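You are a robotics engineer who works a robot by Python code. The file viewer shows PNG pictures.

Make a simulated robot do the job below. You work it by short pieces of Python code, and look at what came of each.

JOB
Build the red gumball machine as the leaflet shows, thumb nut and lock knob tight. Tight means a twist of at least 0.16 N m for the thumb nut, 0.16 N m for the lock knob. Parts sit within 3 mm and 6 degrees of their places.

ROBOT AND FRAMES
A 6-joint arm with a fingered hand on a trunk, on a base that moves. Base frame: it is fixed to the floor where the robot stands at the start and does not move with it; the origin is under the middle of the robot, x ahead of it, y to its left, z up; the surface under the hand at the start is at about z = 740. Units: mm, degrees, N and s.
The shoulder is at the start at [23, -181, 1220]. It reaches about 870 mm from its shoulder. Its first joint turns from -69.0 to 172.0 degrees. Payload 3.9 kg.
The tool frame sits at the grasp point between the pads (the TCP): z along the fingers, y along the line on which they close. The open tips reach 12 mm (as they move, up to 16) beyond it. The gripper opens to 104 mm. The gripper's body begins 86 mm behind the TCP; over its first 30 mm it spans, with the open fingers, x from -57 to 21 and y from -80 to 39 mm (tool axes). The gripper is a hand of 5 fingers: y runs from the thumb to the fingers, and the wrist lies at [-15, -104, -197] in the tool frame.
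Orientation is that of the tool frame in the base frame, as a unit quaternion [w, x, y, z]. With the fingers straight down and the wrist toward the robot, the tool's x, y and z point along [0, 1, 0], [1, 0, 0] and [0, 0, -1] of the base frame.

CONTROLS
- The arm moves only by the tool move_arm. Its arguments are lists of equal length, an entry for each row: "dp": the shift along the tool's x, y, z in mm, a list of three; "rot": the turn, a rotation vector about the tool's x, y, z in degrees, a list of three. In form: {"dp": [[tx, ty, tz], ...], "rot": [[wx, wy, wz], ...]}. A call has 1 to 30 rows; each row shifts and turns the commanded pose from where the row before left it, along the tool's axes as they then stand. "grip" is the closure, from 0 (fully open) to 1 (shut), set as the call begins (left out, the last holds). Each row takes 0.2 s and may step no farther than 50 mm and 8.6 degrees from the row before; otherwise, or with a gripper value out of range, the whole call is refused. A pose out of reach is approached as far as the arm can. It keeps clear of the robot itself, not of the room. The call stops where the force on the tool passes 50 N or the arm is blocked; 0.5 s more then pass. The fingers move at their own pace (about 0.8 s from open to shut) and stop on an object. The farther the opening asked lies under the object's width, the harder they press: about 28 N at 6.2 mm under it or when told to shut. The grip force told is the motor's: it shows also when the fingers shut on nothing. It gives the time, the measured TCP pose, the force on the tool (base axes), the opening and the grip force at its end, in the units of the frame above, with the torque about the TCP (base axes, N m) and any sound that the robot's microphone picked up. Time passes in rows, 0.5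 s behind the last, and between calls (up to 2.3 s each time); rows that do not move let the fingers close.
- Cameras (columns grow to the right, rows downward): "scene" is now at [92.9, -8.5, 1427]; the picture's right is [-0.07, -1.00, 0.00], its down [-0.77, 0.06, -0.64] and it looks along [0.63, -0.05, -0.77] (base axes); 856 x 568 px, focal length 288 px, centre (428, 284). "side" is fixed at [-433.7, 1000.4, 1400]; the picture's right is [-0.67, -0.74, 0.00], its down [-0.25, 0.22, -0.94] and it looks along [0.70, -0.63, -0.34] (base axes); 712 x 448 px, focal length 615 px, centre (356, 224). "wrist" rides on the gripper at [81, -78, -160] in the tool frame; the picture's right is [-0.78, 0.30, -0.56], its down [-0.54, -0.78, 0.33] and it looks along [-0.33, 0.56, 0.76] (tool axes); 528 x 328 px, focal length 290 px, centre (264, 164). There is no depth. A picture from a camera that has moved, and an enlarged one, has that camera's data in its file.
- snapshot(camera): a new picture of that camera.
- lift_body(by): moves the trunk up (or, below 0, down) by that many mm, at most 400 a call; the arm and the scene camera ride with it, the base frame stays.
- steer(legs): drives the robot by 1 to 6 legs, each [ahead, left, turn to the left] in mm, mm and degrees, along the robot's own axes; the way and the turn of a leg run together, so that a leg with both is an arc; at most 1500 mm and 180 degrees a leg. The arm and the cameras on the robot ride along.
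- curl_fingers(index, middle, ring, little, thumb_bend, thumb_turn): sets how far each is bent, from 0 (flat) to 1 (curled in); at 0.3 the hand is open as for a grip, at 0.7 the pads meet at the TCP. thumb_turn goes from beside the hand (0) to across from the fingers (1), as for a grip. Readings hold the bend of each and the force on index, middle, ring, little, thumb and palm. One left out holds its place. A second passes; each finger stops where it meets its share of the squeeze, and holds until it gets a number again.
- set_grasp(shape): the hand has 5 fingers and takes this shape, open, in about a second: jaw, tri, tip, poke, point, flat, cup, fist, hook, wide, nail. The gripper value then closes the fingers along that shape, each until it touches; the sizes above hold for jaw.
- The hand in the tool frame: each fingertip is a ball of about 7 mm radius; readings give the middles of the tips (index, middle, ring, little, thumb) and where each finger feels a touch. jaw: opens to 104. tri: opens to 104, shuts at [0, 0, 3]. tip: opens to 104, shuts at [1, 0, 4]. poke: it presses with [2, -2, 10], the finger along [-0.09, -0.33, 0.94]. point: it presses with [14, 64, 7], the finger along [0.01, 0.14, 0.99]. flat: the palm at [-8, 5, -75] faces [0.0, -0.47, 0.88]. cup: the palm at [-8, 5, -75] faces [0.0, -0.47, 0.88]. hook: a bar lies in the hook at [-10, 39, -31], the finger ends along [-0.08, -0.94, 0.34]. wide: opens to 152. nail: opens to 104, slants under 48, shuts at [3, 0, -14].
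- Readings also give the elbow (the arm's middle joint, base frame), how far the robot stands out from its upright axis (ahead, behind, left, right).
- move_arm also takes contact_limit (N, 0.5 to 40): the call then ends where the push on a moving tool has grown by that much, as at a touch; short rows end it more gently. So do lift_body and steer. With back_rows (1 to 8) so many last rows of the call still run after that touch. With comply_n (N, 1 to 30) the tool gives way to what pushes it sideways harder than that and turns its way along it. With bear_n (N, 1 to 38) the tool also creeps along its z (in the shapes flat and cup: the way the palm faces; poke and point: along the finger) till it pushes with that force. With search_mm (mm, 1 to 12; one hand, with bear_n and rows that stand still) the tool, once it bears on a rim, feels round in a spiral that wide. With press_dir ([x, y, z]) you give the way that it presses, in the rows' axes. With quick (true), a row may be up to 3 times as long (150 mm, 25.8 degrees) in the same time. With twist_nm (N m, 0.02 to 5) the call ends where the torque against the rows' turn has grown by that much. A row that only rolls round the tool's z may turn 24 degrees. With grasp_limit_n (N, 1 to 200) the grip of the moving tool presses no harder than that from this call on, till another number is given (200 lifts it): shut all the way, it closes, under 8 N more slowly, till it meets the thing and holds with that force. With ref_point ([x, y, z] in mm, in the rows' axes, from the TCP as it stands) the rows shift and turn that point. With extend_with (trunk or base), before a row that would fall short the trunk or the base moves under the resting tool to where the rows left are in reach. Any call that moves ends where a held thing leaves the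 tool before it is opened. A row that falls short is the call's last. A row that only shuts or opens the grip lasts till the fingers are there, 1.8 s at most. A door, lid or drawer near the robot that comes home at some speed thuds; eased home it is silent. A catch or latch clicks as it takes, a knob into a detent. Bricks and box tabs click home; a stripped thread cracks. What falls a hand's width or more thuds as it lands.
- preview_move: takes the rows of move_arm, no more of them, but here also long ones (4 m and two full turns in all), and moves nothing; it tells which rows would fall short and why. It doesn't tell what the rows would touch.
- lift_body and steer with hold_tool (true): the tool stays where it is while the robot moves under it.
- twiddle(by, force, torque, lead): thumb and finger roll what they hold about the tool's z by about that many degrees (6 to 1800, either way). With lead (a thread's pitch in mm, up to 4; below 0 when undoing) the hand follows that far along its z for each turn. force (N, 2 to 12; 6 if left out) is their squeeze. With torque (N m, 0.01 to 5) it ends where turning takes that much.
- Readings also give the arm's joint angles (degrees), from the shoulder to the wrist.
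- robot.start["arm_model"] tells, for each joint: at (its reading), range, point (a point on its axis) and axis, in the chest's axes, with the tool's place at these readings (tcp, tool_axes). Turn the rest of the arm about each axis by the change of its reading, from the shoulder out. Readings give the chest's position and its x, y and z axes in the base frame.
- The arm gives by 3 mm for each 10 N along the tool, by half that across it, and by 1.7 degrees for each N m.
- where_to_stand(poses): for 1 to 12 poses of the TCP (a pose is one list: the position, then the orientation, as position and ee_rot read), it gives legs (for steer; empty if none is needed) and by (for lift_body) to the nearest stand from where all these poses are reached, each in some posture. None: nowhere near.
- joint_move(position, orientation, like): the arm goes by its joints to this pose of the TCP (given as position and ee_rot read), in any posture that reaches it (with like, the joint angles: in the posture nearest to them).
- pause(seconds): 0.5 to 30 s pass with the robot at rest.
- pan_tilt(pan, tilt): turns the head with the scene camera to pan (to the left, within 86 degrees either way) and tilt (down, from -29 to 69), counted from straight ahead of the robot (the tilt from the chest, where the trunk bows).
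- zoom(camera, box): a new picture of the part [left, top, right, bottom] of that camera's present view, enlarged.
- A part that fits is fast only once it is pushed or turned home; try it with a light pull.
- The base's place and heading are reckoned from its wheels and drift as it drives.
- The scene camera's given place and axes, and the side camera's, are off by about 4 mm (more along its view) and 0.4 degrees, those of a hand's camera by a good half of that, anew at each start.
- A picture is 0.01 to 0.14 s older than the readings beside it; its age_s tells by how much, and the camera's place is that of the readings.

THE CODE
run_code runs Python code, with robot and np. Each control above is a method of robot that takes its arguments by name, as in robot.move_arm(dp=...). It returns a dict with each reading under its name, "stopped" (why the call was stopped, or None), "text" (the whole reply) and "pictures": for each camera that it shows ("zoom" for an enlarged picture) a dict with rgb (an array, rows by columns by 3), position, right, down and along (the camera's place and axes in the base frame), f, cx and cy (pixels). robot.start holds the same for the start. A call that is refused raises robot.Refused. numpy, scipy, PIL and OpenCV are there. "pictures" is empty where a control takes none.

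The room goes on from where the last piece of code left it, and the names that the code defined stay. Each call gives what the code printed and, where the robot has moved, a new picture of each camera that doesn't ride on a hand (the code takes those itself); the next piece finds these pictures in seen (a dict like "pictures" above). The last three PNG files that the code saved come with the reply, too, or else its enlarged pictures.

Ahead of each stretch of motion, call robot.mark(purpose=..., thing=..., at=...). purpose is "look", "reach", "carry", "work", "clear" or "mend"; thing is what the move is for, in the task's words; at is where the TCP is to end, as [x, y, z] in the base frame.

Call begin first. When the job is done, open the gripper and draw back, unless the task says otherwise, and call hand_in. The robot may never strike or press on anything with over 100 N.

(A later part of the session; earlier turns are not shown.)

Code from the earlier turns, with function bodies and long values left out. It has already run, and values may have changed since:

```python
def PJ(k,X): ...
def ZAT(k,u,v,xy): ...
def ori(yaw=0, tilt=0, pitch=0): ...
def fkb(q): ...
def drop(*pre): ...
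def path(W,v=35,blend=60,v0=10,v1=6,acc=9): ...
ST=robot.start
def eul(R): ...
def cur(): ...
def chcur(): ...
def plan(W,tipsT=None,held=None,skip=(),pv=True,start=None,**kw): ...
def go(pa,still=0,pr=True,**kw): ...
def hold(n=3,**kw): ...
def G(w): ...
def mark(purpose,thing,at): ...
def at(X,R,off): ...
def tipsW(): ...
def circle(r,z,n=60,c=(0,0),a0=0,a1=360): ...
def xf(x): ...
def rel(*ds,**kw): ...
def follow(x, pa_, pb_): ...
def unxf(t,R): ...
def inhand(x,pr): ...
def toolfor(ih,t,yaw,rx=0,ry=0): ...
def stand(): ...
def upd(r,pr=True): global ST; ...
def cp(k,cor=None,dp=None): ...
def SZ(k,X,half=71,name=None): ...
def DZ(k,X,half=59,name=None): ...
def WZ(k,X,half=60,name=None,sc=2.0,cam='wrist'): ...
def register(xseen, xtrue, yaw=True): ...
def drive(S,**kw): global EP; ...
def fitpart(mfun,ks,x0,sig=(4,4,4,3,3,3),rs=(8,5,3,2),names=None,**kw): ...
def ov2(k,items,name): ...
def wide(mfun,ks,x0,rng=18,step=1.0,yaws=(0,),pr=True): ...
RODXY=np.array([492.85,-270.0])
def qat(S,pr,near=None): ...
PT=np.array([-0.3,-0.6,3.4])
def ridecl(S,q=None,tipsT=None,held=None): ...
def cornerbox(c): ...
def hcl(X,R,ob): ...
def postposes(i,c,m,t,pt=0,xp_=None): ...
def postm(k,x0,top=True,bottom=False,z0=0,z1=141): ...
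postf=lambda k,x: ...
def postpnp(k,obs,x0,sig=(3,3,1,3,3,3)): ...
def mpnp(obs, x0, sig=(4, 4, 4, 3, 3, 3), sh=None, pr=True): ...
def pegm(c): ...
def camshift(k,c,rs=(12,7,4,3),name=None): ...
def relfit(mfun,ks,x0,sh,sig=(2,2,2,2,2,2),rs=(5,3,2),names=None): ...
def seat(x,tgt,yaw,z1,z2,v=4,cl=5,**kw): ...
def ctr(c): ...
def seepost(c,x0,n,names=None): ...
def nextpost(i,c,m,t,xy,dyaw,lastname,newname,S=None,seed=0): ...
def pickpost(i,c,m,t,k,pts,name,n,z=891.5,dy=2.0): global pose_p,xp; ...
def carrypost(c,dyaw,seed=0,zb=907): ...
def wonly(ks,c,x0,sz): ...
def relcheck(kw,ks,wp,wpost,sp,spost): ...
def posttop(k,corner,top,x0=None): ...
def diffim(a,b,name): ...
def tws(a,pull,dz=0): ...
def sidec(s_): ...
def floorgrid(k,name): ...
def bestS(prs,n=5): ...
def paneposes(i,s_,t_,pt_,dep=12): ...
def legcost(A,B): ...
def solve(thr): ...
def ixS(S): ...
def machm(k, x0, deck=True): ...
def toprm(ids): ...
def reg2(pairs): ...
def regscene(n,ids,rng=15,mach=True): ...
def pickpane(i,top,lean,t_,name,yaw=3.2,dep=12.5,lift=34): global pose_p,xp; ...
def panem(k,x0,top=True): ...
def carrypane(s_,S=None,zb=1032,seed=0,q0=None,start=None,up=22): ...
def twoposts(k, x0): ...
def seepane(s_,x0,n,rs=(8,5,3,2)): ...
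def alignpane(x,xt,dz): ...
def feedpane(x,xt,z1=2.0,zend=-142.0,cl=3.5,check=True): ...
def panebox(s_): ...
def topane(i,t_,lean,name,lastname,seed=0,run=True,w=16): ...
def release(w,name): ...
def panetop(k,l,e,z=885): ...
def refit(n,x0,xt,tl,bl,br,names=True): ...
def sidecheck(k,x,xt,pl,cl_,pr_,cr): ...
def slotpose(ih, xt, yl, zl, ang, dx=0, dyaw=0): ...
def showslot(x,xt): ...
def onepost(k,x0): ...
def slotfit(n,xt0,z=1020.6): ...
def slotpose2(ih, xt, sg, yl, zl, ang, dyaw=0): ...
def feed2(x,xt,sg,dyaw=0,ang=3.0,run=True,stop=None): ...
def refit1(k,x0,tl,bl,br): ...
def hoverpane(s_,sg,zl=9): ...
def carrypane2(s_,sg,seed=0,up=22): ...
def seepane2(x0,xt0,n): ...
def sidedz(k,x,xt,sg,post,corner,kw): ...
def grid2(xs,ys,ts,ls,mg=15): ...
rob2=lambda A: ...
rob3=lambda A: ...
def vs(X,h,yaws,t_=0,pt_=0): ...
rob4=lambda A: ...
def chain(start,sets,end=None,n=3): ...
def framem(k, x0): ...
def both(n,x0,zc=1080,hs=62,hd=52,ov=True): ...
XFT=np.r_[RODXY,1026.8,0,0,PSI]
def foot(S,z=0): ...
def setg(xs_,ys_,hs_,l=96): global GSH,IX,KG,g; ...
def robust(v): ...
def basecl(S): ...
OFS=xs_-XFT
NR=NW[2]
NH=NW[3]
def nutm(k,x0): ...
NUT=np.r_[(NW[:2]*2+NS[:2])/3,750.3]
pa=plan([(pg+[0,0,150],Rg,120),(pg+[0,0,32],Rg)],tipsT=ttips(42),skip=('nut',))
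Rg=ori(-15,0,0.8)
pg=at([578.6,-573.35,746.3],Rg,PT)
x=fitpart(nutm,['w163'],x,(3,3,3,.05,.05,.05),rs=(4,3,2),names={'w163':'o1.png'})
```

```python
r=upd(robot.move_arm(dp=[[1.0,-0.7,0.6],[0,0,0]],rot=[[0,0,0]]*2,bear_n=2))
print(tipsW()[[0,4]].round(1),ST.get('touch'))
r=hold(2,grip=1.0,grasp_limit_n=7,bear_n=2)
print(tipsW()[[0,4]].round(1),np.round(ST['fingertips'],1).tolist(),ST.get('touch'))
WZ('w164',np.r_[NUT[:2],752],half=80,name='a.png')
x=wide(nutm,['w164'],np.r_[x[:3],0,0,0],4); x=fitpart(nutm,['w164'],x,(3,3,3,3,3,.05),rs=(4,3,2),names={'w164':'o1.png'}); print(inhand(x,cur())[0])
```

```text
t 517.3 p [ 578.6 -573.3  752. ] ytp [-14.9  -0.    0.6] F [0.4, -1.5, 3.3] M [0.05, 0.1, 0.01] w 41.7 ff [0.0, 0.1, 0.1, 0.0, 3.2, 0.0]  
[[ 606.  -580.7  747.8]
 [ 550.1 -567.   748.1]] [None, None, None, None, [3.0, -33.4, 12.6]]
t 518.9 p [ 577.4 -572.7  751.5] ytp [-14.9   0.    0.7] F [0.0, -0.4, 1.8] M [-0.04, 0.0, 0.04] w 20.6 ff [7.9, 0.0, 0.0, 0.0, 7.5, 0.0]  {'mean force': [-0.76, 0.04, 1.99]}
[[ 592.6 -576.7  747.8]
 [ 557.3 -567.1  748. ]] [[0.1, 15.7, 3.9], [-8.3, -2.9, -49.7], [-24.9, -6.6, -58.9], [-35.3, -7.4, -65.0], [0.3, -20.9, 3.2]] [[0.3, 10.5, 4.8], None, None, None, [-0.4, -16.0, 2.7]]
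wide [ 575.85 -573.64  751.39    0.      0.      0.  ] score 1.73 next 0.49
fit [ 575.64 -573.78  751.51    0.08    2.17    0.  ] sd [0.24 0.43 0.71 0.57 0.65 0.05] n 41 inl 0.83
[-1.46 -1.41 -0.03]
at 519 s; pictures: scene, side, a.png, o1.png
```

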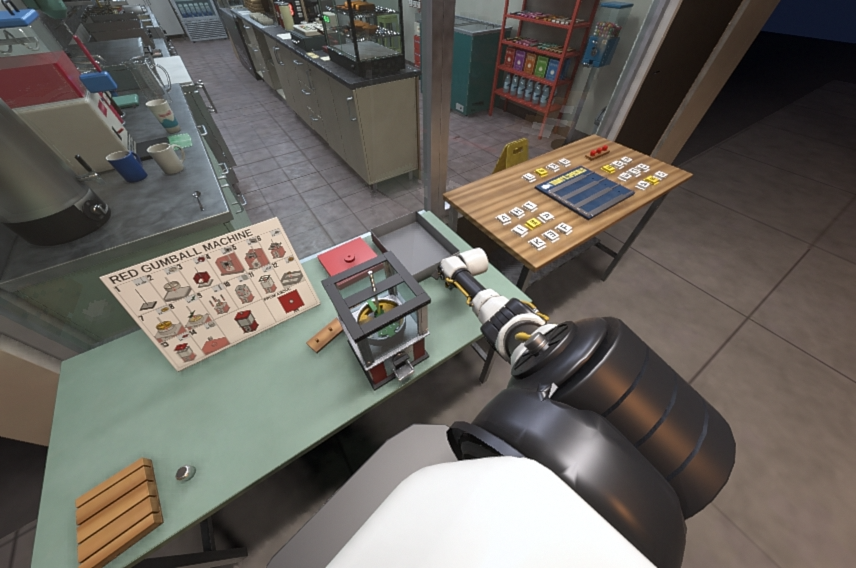

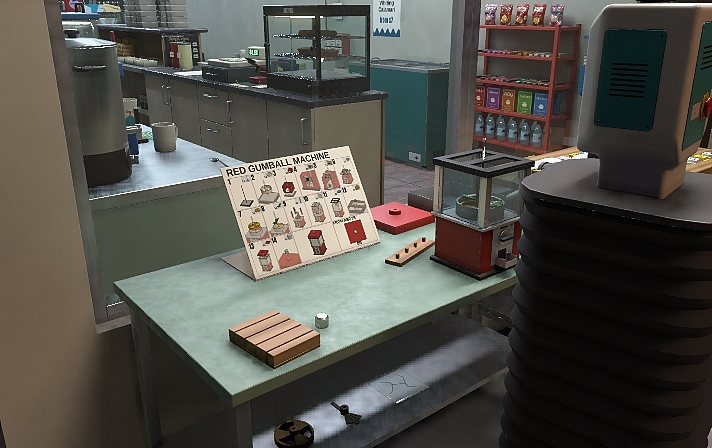

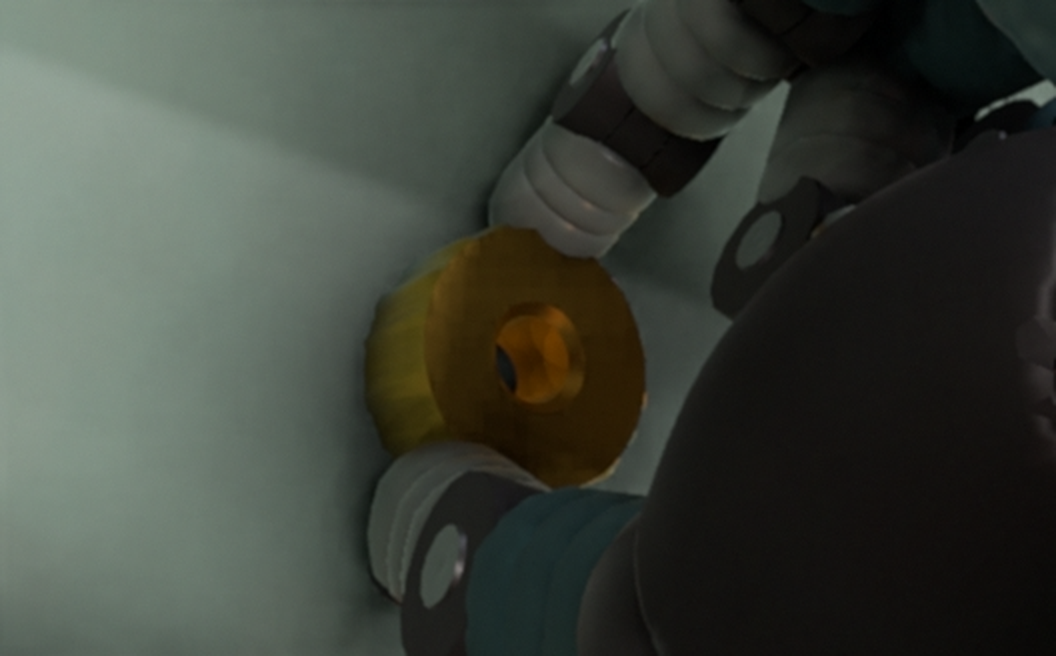

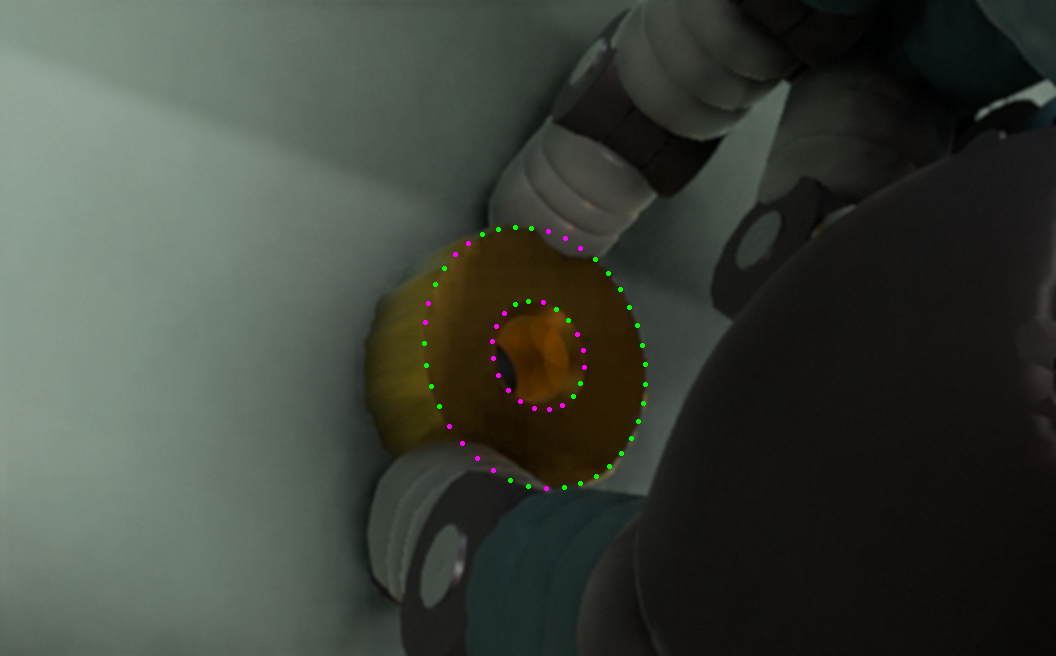

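```python
mark('carry','thumb nut',[*RODXY,1097]); drop('nut')
pr=cur(); r=go(rel([0,0,45],v=10,v0=4,v1=8,acc=3))
print(np.round(ST['fingertips'],1).tolist(),ST.get('touch'))
x0=follow(x,pr,cur()); WZ('w165',x0[:3],half=70,name='a.png')
x=wide(nutm,['w165'],x0,3); x=fitpart(nutm,['w165'],x,(3,3,2,4,4,.05),rs=(4,3,2),names={'w165':'o1.png'}); print(inhand(x,cur())[0])
SZ('s165',x0[:3],half=12,name='b.png')
```

```text
t 520.5 p [ 577.8 -572.5  797.5] ytp [-14.9   0.    0.7] F [-0.8, -0.5, -0.2] M [-0.01, 0.03, -0.02] w 20.4 ff [7.0, 0.0, 0.0, 0.0, 7.0, 0.1]  
[[0.1, 15.7, 3.9], [-8.6, -1.9, -59.2], [-24.6, -5.2, -65.2], [-36.4, -4.4, -70.0], [0.3, -20.9, 3.2]] [[-0.3, 9.4, 3.8], None, None, None, [0.2, -14.9, 3.1]]
wide [ 575.04 -573.57  797.51    0.08    2.17    0.  ] score 1.61 next 0.46
fit [ 574.88 -574.4   796.39    0.35    1.52    0.  ] sd [0.2  0.33 0.55 0.47 0.59 0.05] n 44 inl 0.80
[-2.56 -2.33  1.08]
at 520 s; pictures: scene, side, a.png, o1.png, b.png
```

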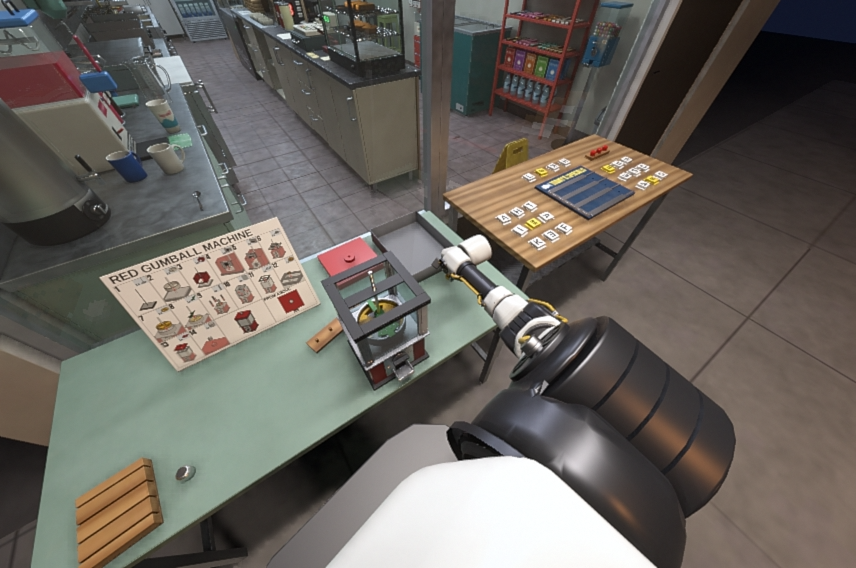

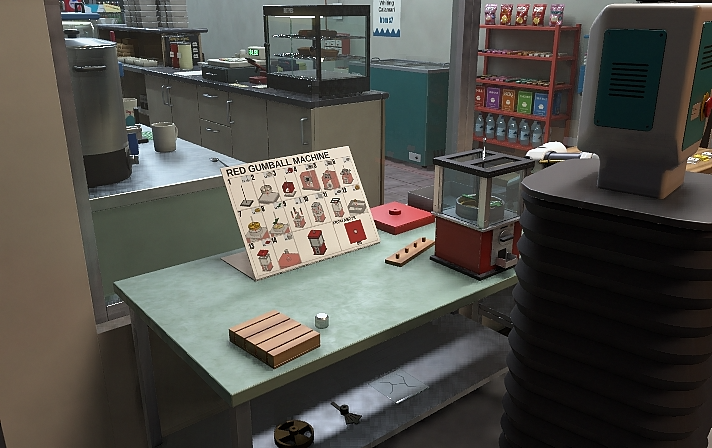

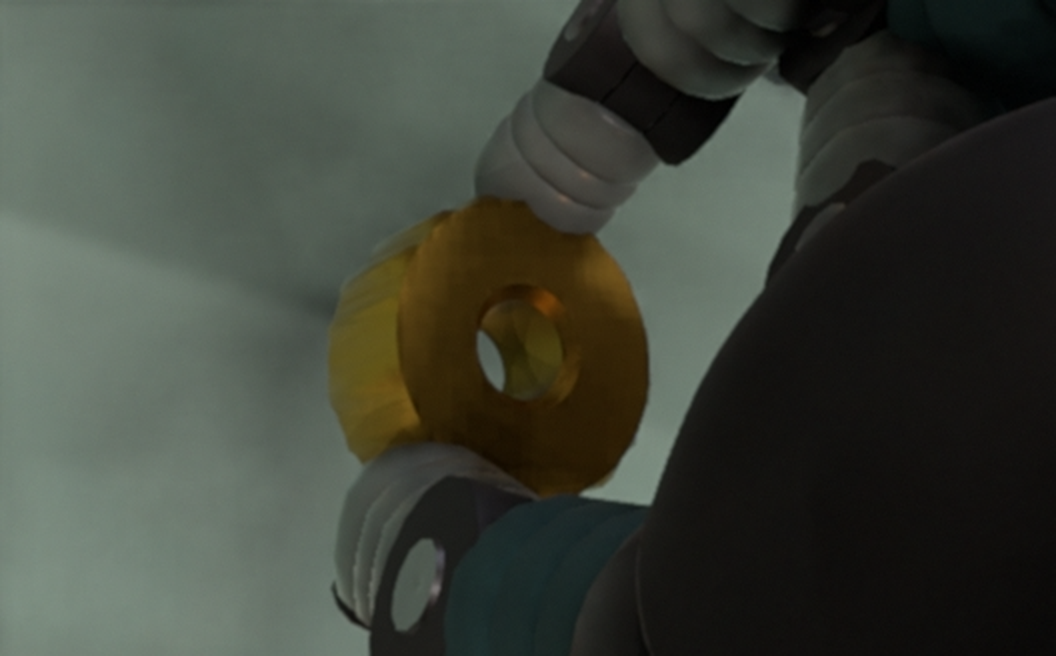

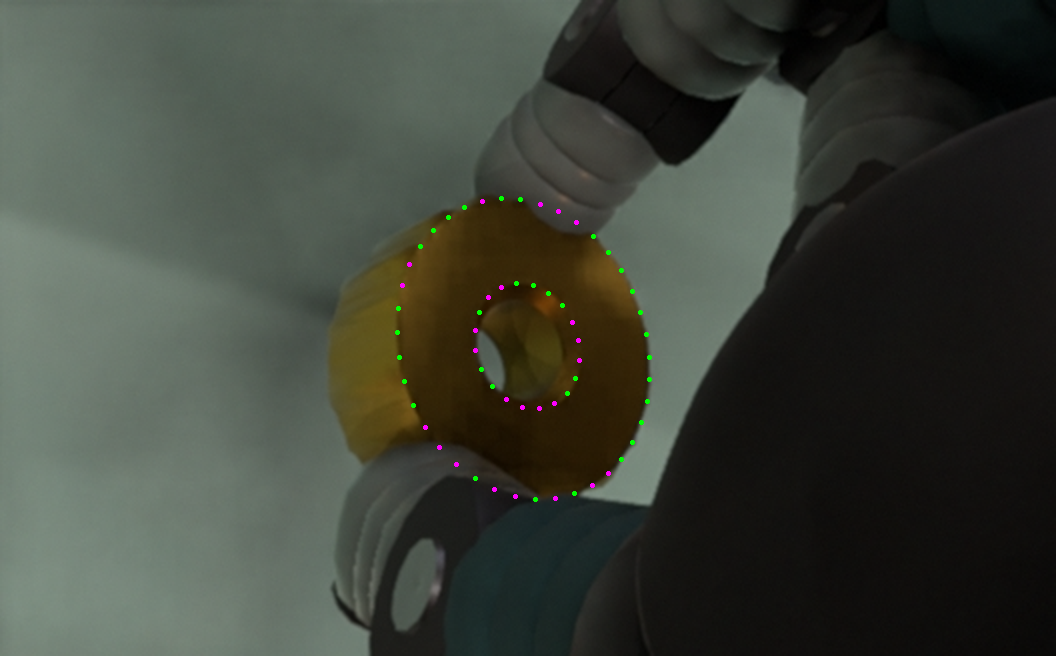

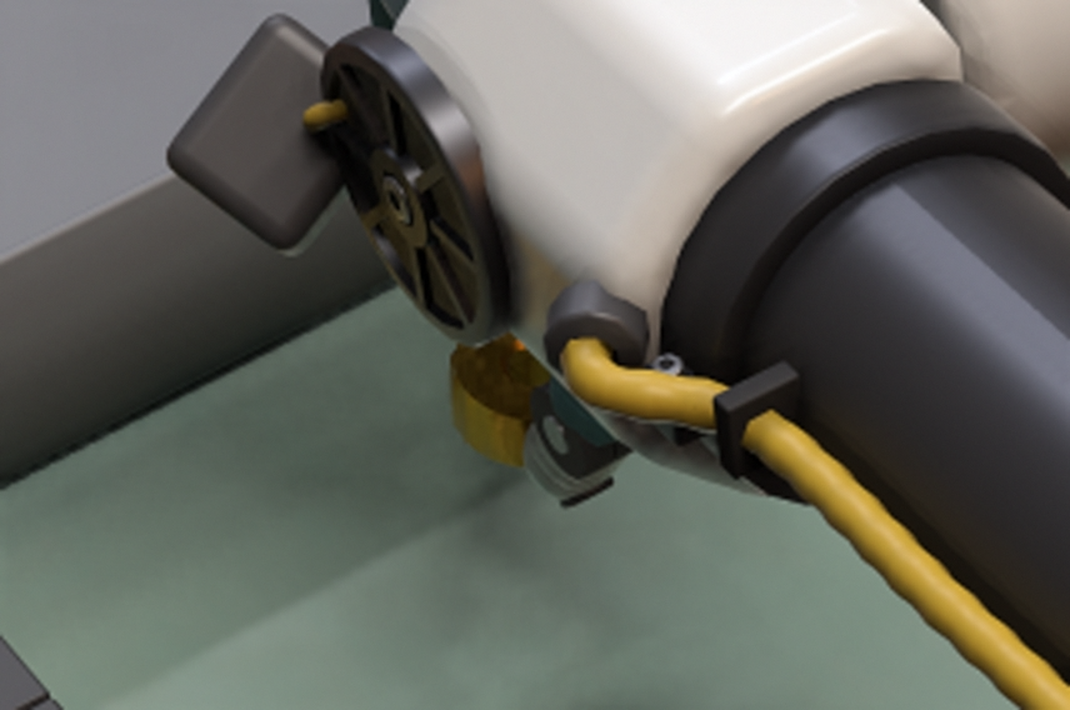

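```python
ihn=inhand(x,cur())
S3=np.array([-70,165,7.5,96.]); RS=ori(3,0,0); qv=qat(S3,(np.array([495,-275,1128.]),RS)); p_,R_,_,_=fkb(qv[None]); c,cR=chcur(); pv_=p_[0]@cR.T+c; Rv=cR@R_[0]; print(pv_,eul(Rv),qv)
pa=plan([(np.array([580,-560,930.]),ori(-10,0,.5),150),(pv_,Rv)],v=35,acc=7,blend=150)
cl=ridecl(S3,q=qv)
if cl>25:
    go(pa); print(ST.get('touch'))
    if ST['finger forces'][0]>4 and ST['width']>15:
        drive(S3)
        SZ('s166',[*RODXY,1040],half=62); x=wide(framem,['s166'],XFT+OFS,18); x=fitpart(framem,['s166'],x,(3,3,.05,.05,.05,1),rs=(3,2,2),names={'s166':'o1.png'}); print(x-XFT-OFS)
        WZ('w166',[*RODXY,1100],half=90,name='a.png'); DZ('d166',[*RODXY,1095],half=26,name='b.png')
```

```text
[ 603.69 -504.37 1128.16] [ 3.45  0.53 -0.09] [ 28.  57.  97.  54. -85.  10.]
rows 13 err 0.0 dq 6 |q6| 42 self 110 marg [ 73.  60.  47. 110.  30. 155.] end [ 28.  57.  97.  54. -85.  10.] {'arm': {}, 'hand': {}}
preview: every row is in reach
fingertips at the last pose, as now bent (base frame): [[607.0, -507.0, 1123.0], [590.0, -516.0, 1186.0], [588.0, -533.0, 1192.0], [588.0, -545.0, 1197.0], [571.0, -508.0, 1124.0]]
ride {'rod': 35.3}
t 523.4 p [ 604.1 -502.6 1126.8] ytp [ 3.4  0.2 -0.2] F [0.2, 0.5, 0.3] M [0.01, 0.02, -0.01] w 20.4 ff [7.0, 0.0, 0.0, 0.1, 7.0, 0.1]  
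[[0.0, 11.4, 3.7], None, None, None, [-0.3, -14.6, 3.5]]
t 525.8 p [ 493.4 -269.3 1128.2] ytp [ 2.9  0.2 -0.2] F [-0.3, 1.0, 0.1] M [0.03, -0.01, -0.02] w 20.4 ff [7.0, 0.0, 0.0, 0.0, 7.0, 0.1]  
stand [-67.4 163.5   7.3  96. ]
wide [ 487.72 -269.73 1029.13    0.05   -0.13   -3.33] score 2.92 next 2.10
fit [ 487.57 -270.12 1029.12    0.06   -0.13   -3.52] sd [0.07 0.06 0.05 0.04 0.04 0.05] n 125 inl 0.90
[-2.14 -1.39 -0.    0.01  0.   -0.19]
at 526 s; pictures: scene, side, o1.png, a.png, b.png
```

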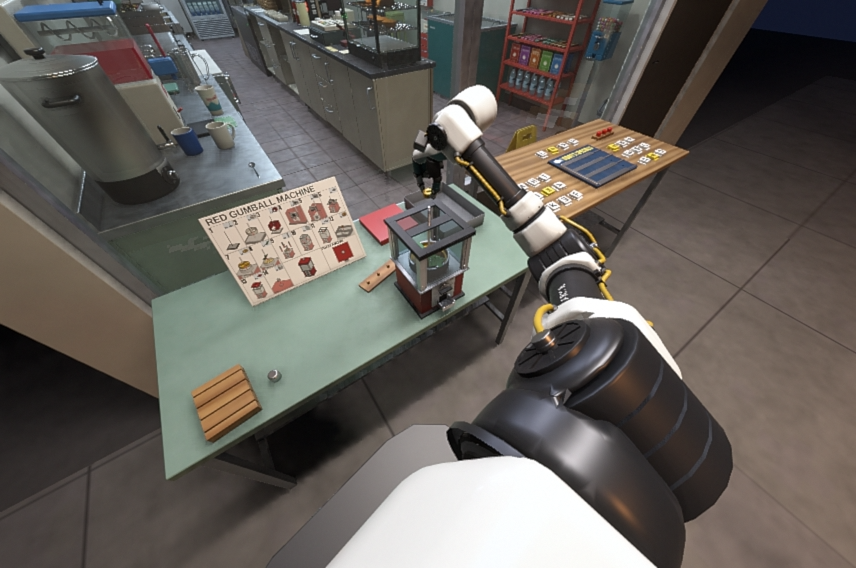

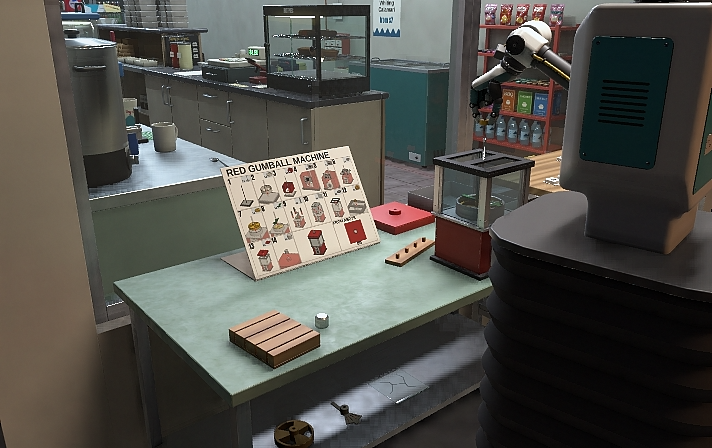

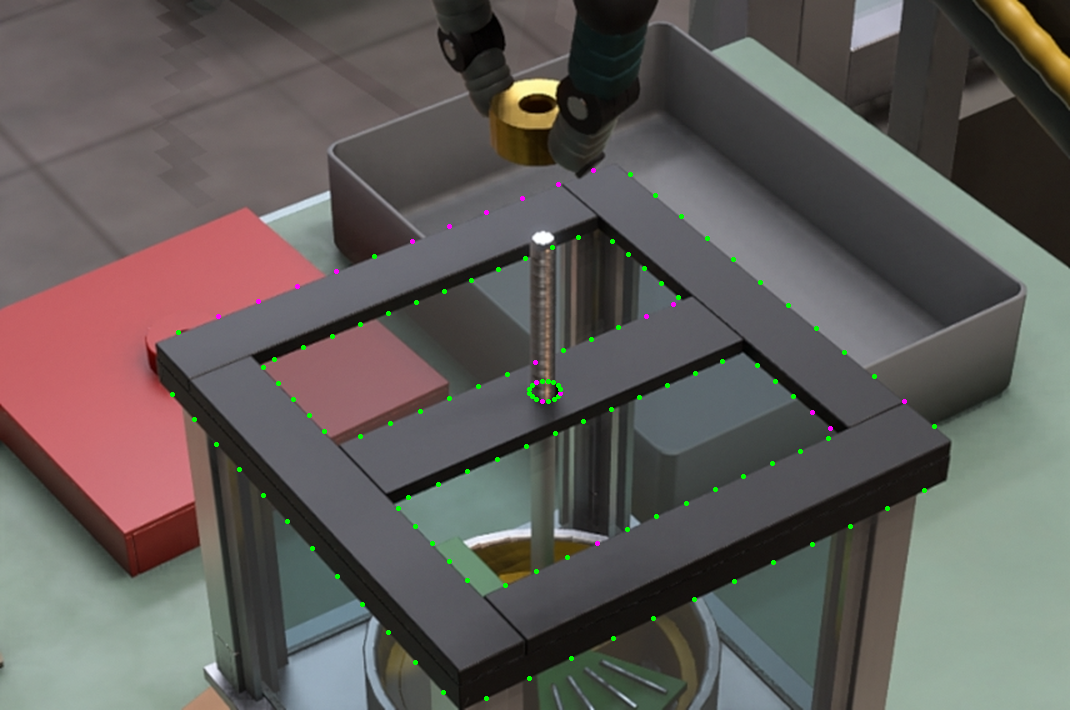

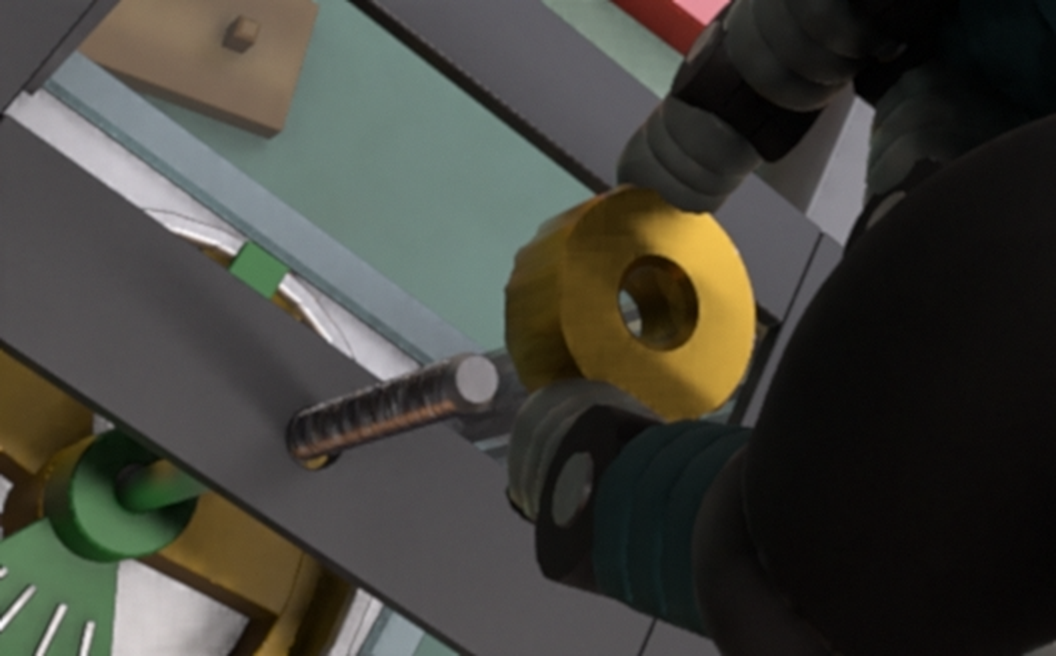

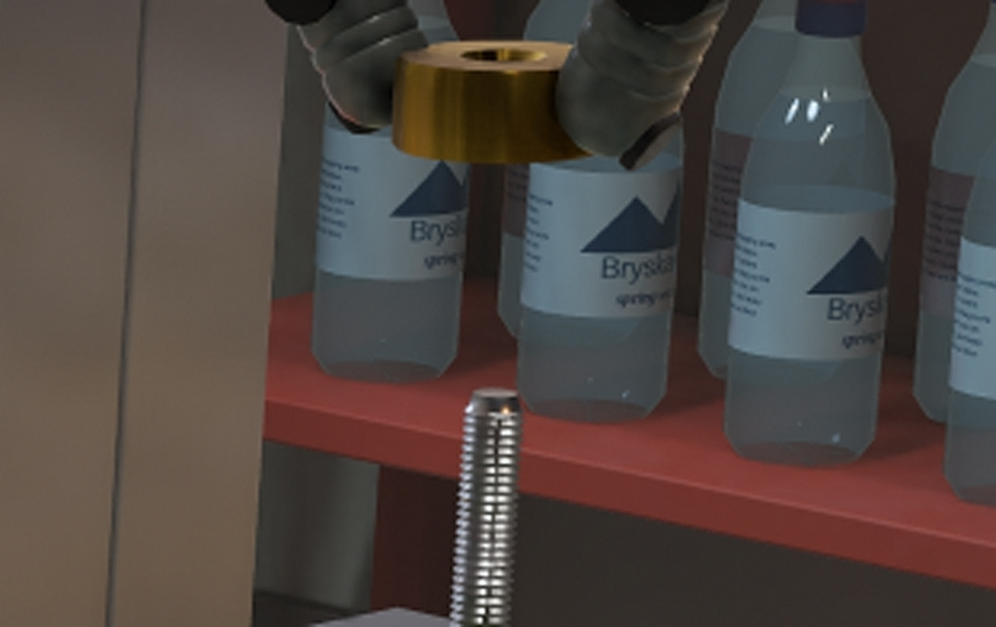

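```python
register(x-OFS,XFT); print(stand(),cur()[0])
def tipm(k,x0): return [circle(3.1,0,20)]
def nutm2(k,x0):
    t,R=xf(x0); c=R.T@(cp(k)['position']-t); a=np.degrees(np.arctan2(c[1],c[0]))
    return [circle(NR,0,40),circle(NH,0,20),circle(NR+.3,-12,20,a0=a-80,a1=a+80)]
def nutrel(n,x0,tipz=1083.8,hw=70,hs=16,hd=22):
    zc=(x0[2]+tipz)/2; X=[*RODXY,zc]; WZ('w%d'%n,X,half=hw); SZ('s%d'%n,X,half=hs); DZ('d%d'%n,X,half=hd); out={}
    for c_,nm in zip('wsd',('o1.png','o2.png','o3.png')):
        k=c_+str(n); xt=wide(tipm,[k],np.r_[RODXY,tipz,0,0,0],4,.25,pr=False); xt=fitpart(tipm,[k],xt,(2,2,.01,.01,.01,.01),rs=(3,2),pr=False)
        xn=wide(nutm2,[k],x0+np.r_[xt[:2]-RODXY,0,0,0,0]*(c_!='w'),4,.25,pr=False); xn=fitpart(nutm2,[k],xn,(1,1,1,4,4,.01),rs=(4,3,2),pr=False)
        ov2(k,[(nutm2,xn),(tipm,xt)],nm); print(c_,'tip',xt[:3].round(2),'nut',xn.round(2),'rel',(xn-xt)[:3].round(2)); out[c_]=(xt,xn)
    return out
x0=np.array(unxf(cur()[0]+cur()[1]@ihn[0],np.eye(3))); print(x0)
o=nutrel(167,x0)
```

```text
frame mended by [2.1 1.4] 0.19 deg
[-66.7  162.98   7.52  96.  ] [ 495.55 -267.91 1128.2 ]
[ 493.36 -270.59 1127.12    0.      0.      0.  ]
w tip [ 491.94 -271.4  1083.8 ] nut [ 494.42 -271.21 1127.36   -0.6     1.46    0.  ] rel [ 2.48  0.19 43.56]
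s tip [ 492.73 -270.13 1083.8 ] nut [ 497.35 -271.57 1126.15   -0.08    1.74   -0.  ] rel [ 4.62 -1.45 42.35]
d tip [ 494.11 -272.66 1083.8 ] nut [ 499.61 -276.74 1127.24   -0.08    1.77   -0.  ] rel [ 5.5  -4.07 43.44]
at 526 s; pictures: o1.png, o2.png, o3.png
```

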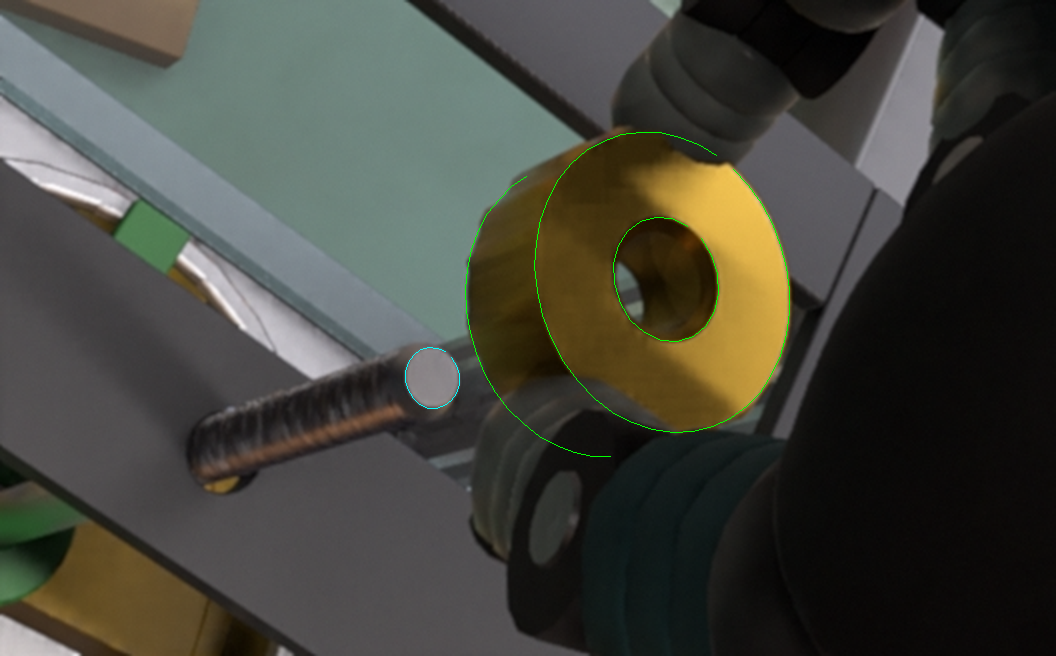

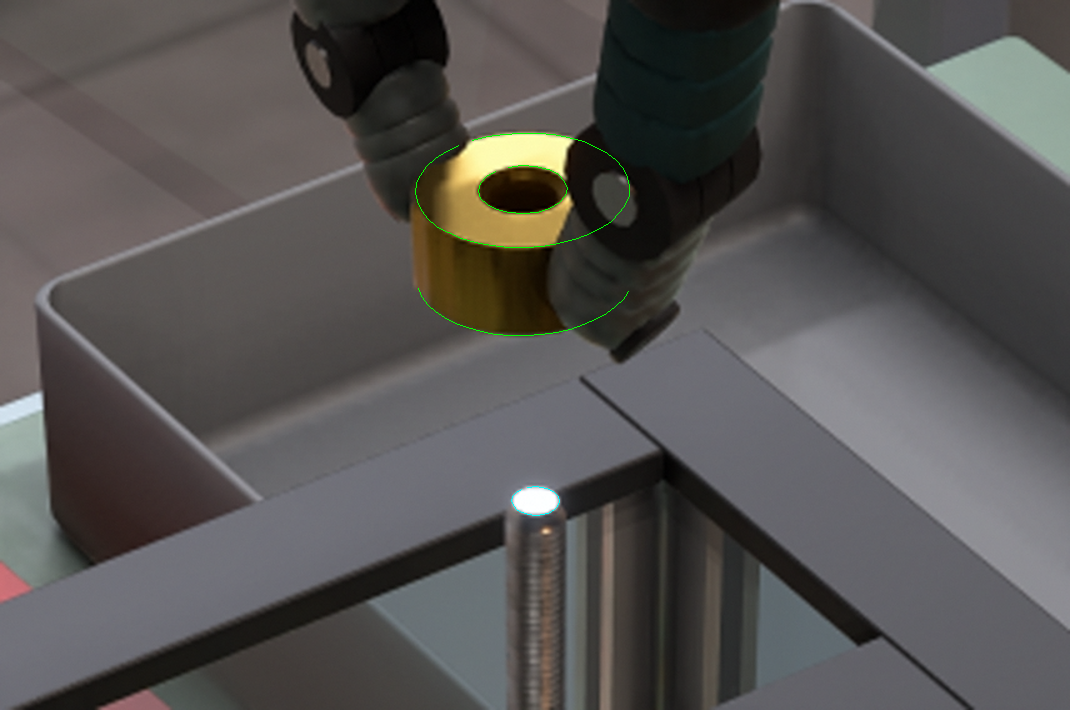

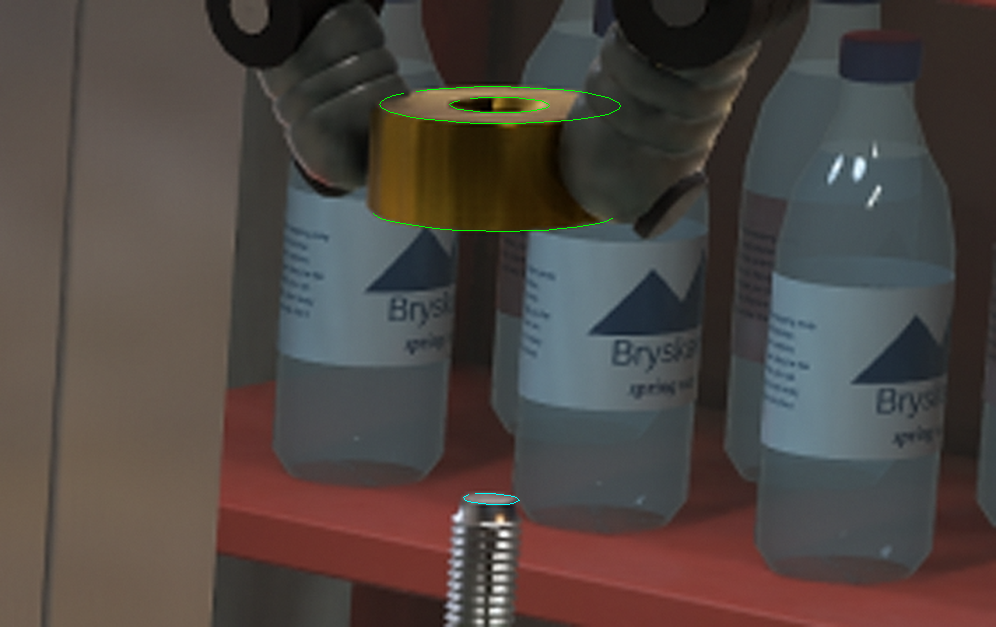

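```python
xt=o['w'][0]; x=np.r_[xt[:2]+[2.3,0.3],1127.8,-0.15,1.7,0]
ihn=inhand(x,cur()); p1,R1=toolfor(ihn,[*xt[:2],1101],0,0,0.5); p2,_=toolfor(ihn,[*xt[:2],1085],0,0,0.5); print(p1-cur()[0],eul(R1))
pr=cur(); r=go(path([pr,(p1,R1,3),(p2,R1)],v=5,v0=5,v1=1.5,acc=0.6),contact_limit=2.5)
x0=follow(x,pr,cur()); print(x0,ST.get('touch'))
def nutsee(n,x0,hw=70,hs=16,hd=22):
    X=x0[:3]-[0,0,6]; WZ('w%d'%n,X,half=hw); SZ('s%d'%n,X,half=hs); DZ('d%d'%n,X,half=hd); out={}
    for c_,nm in zip('wsd',('o1.png','o2.png','o3.png')):
        k=c_+str(n); of=np.r_[NOF[c_],0,0,0]
        xn=wide(nutm2,[k],x0+of,4,.25,pr=False); xn=fitpart(nutm2,[k],xn,(.5,.5,1.5,4,4,.01),rs=(4,3,2),pr=False)
        ov2(k,[(nutm2,xn)],nm); out[c_]=xn-of; z,e=ZAT(k,*PJ(k,xn[:3])[0],RODXY+NOF[c_][:2]); print(c_,(xn-of).round(2),'top on the rod %.2f (off %.2f)'%(z,e))
    return out
NOF={c_:np.r_[o[c_][0][:2]-RODXY,0] for c_ in 'wsd'}
o2=nutsee(168,np.r_[RODXY,x0[2:]])
```

```text
[ -2.31  -0.3  -26.76] [3.1  0.33 0.97]
t 528.3 p [ 493.5 -268.4 1085.4] ytp [3.1 0.4 1.1] F [0.3, 0.5, -0.9] M [0.01, 0.02, 0.02] w 21.8 ff [7.5, 0.0, 0.0, 0.0, 6.7, 0.1]  
[ 492.16 -271.55 1084.96    0.06    0.41   -0.  ] [[0.1, 9.6, 4.3], None, None, None, [0.3, -16.4, 2.9]]
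w [ 493.37 -269.16 1084.34   -0.79   -1.01   -0.  ] top on the rod 1084.11 (off 0.97)
s [ 492.93 -270.96 1084.61    0.19   -1.32   -0.  ] top on the rod 1085.06 (off 0.71)
d [ 494.07 -272.6  1084.85    0.33   -1.05   -0.  ] top on the rod 1085.41 (off 0.55)
at 528 s; pictures: scene, side, o1.png, o2.png, o3.png
```

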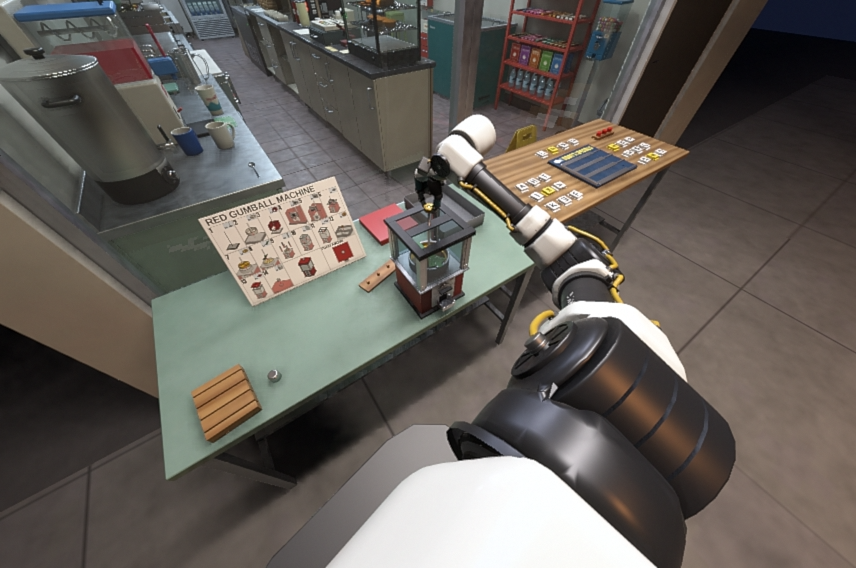

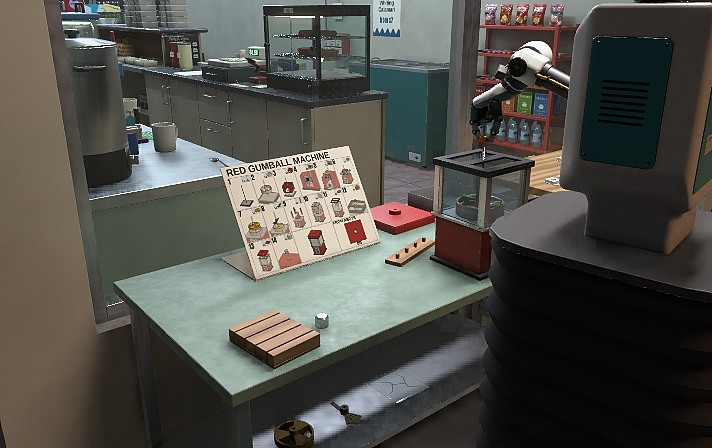

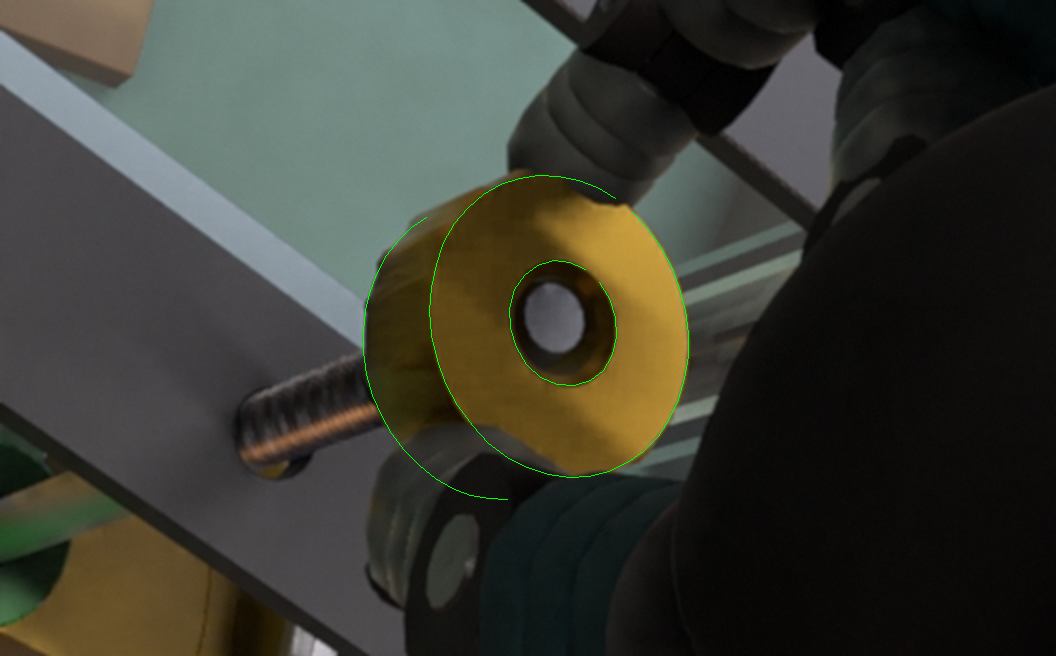

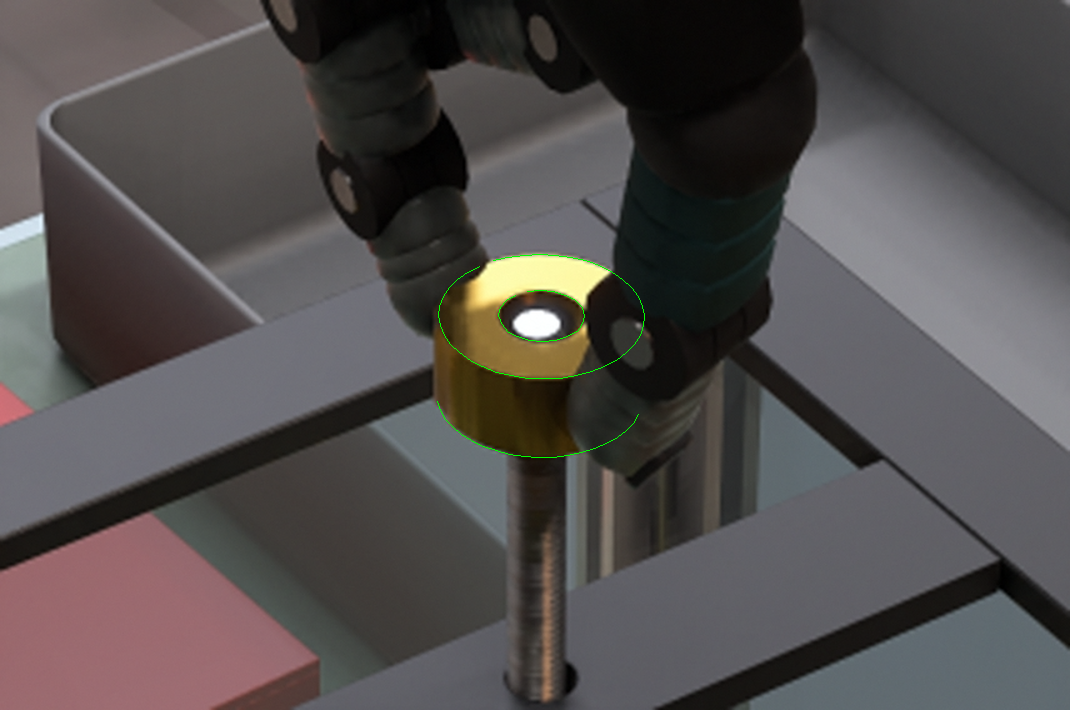

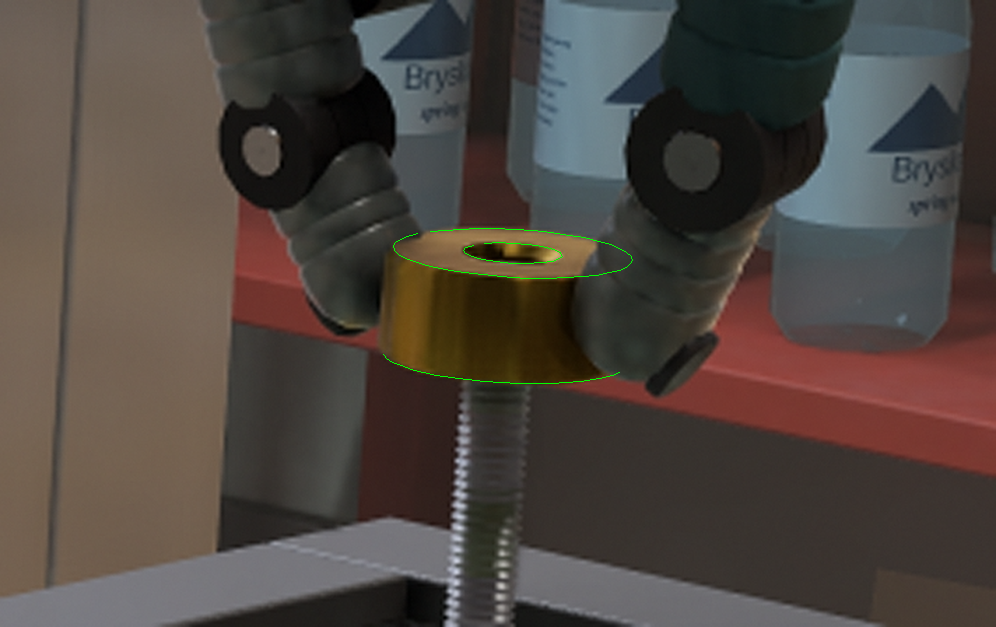

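```python
pr=cur(); p0,R0=pr; R1=ori(3,0,0.4)
r=go(path([pr,(p0+[0.4,0.4,-6],R1,2),(p0+[0.4,0.4,-48],R1)],v=5,v0=3,v1=2,acc=1),contact_limit=2.5)
x0=follow(np.r_[RODXY,1085,0,-1,0],pr,cur()); print(x0,ST.get('touch'),np.round(ST['fingertips'],1).tolist())
o2=nutsee(169,np.r_[RODXY,x0[2],0,0,0],hs=20,hd=26)
```

```text
t 530.7 p [ 495.4 -267.9 1049.9] ytp [3.1 0.1 0.6] F [-0.3, -1.7, 0.9] M [0.04, 0.02, 0.01] w 20.6 ff [6.2, 1.6, 0.1, 0.1, 6.8, 0.0] STOP:stopped in row 9: the force on the tool changed by as much as was asked; the commanded pose now lies on the ro 
[ 494.84 -269.56 1049.51   -0.34   -0.53    0.  ] [[0.2, 9.6, 3.5], [-4.7, -2.3, -34.4], None, None, [0.1, -16.1, 3.3]] [[-0.3, 15.2, 3.9], [-8.6, -1.9, -59.2], [-24.6, -5.2, -65.2], [-36.4, -4.4, -70.0], [0.3, -20.9, 3.2]]
w [ 493.96 -268.97 1049.83   -0.89   -0.72    0.  ] top on the rod 1050.01 (off 1.51)
s [ 494.19 -270.26 1049.19   -1.36   -0.36    0.  ] top on the rod 1050.11 (off 0.61)
d [ 494.21 -270.48 1049.66   -0.41   -0.6    -0.  ] top on the rod 1049.92 (off 0.81)
at 531 s; pictures: scene, side, o1.png, o2.png, o3.png
```

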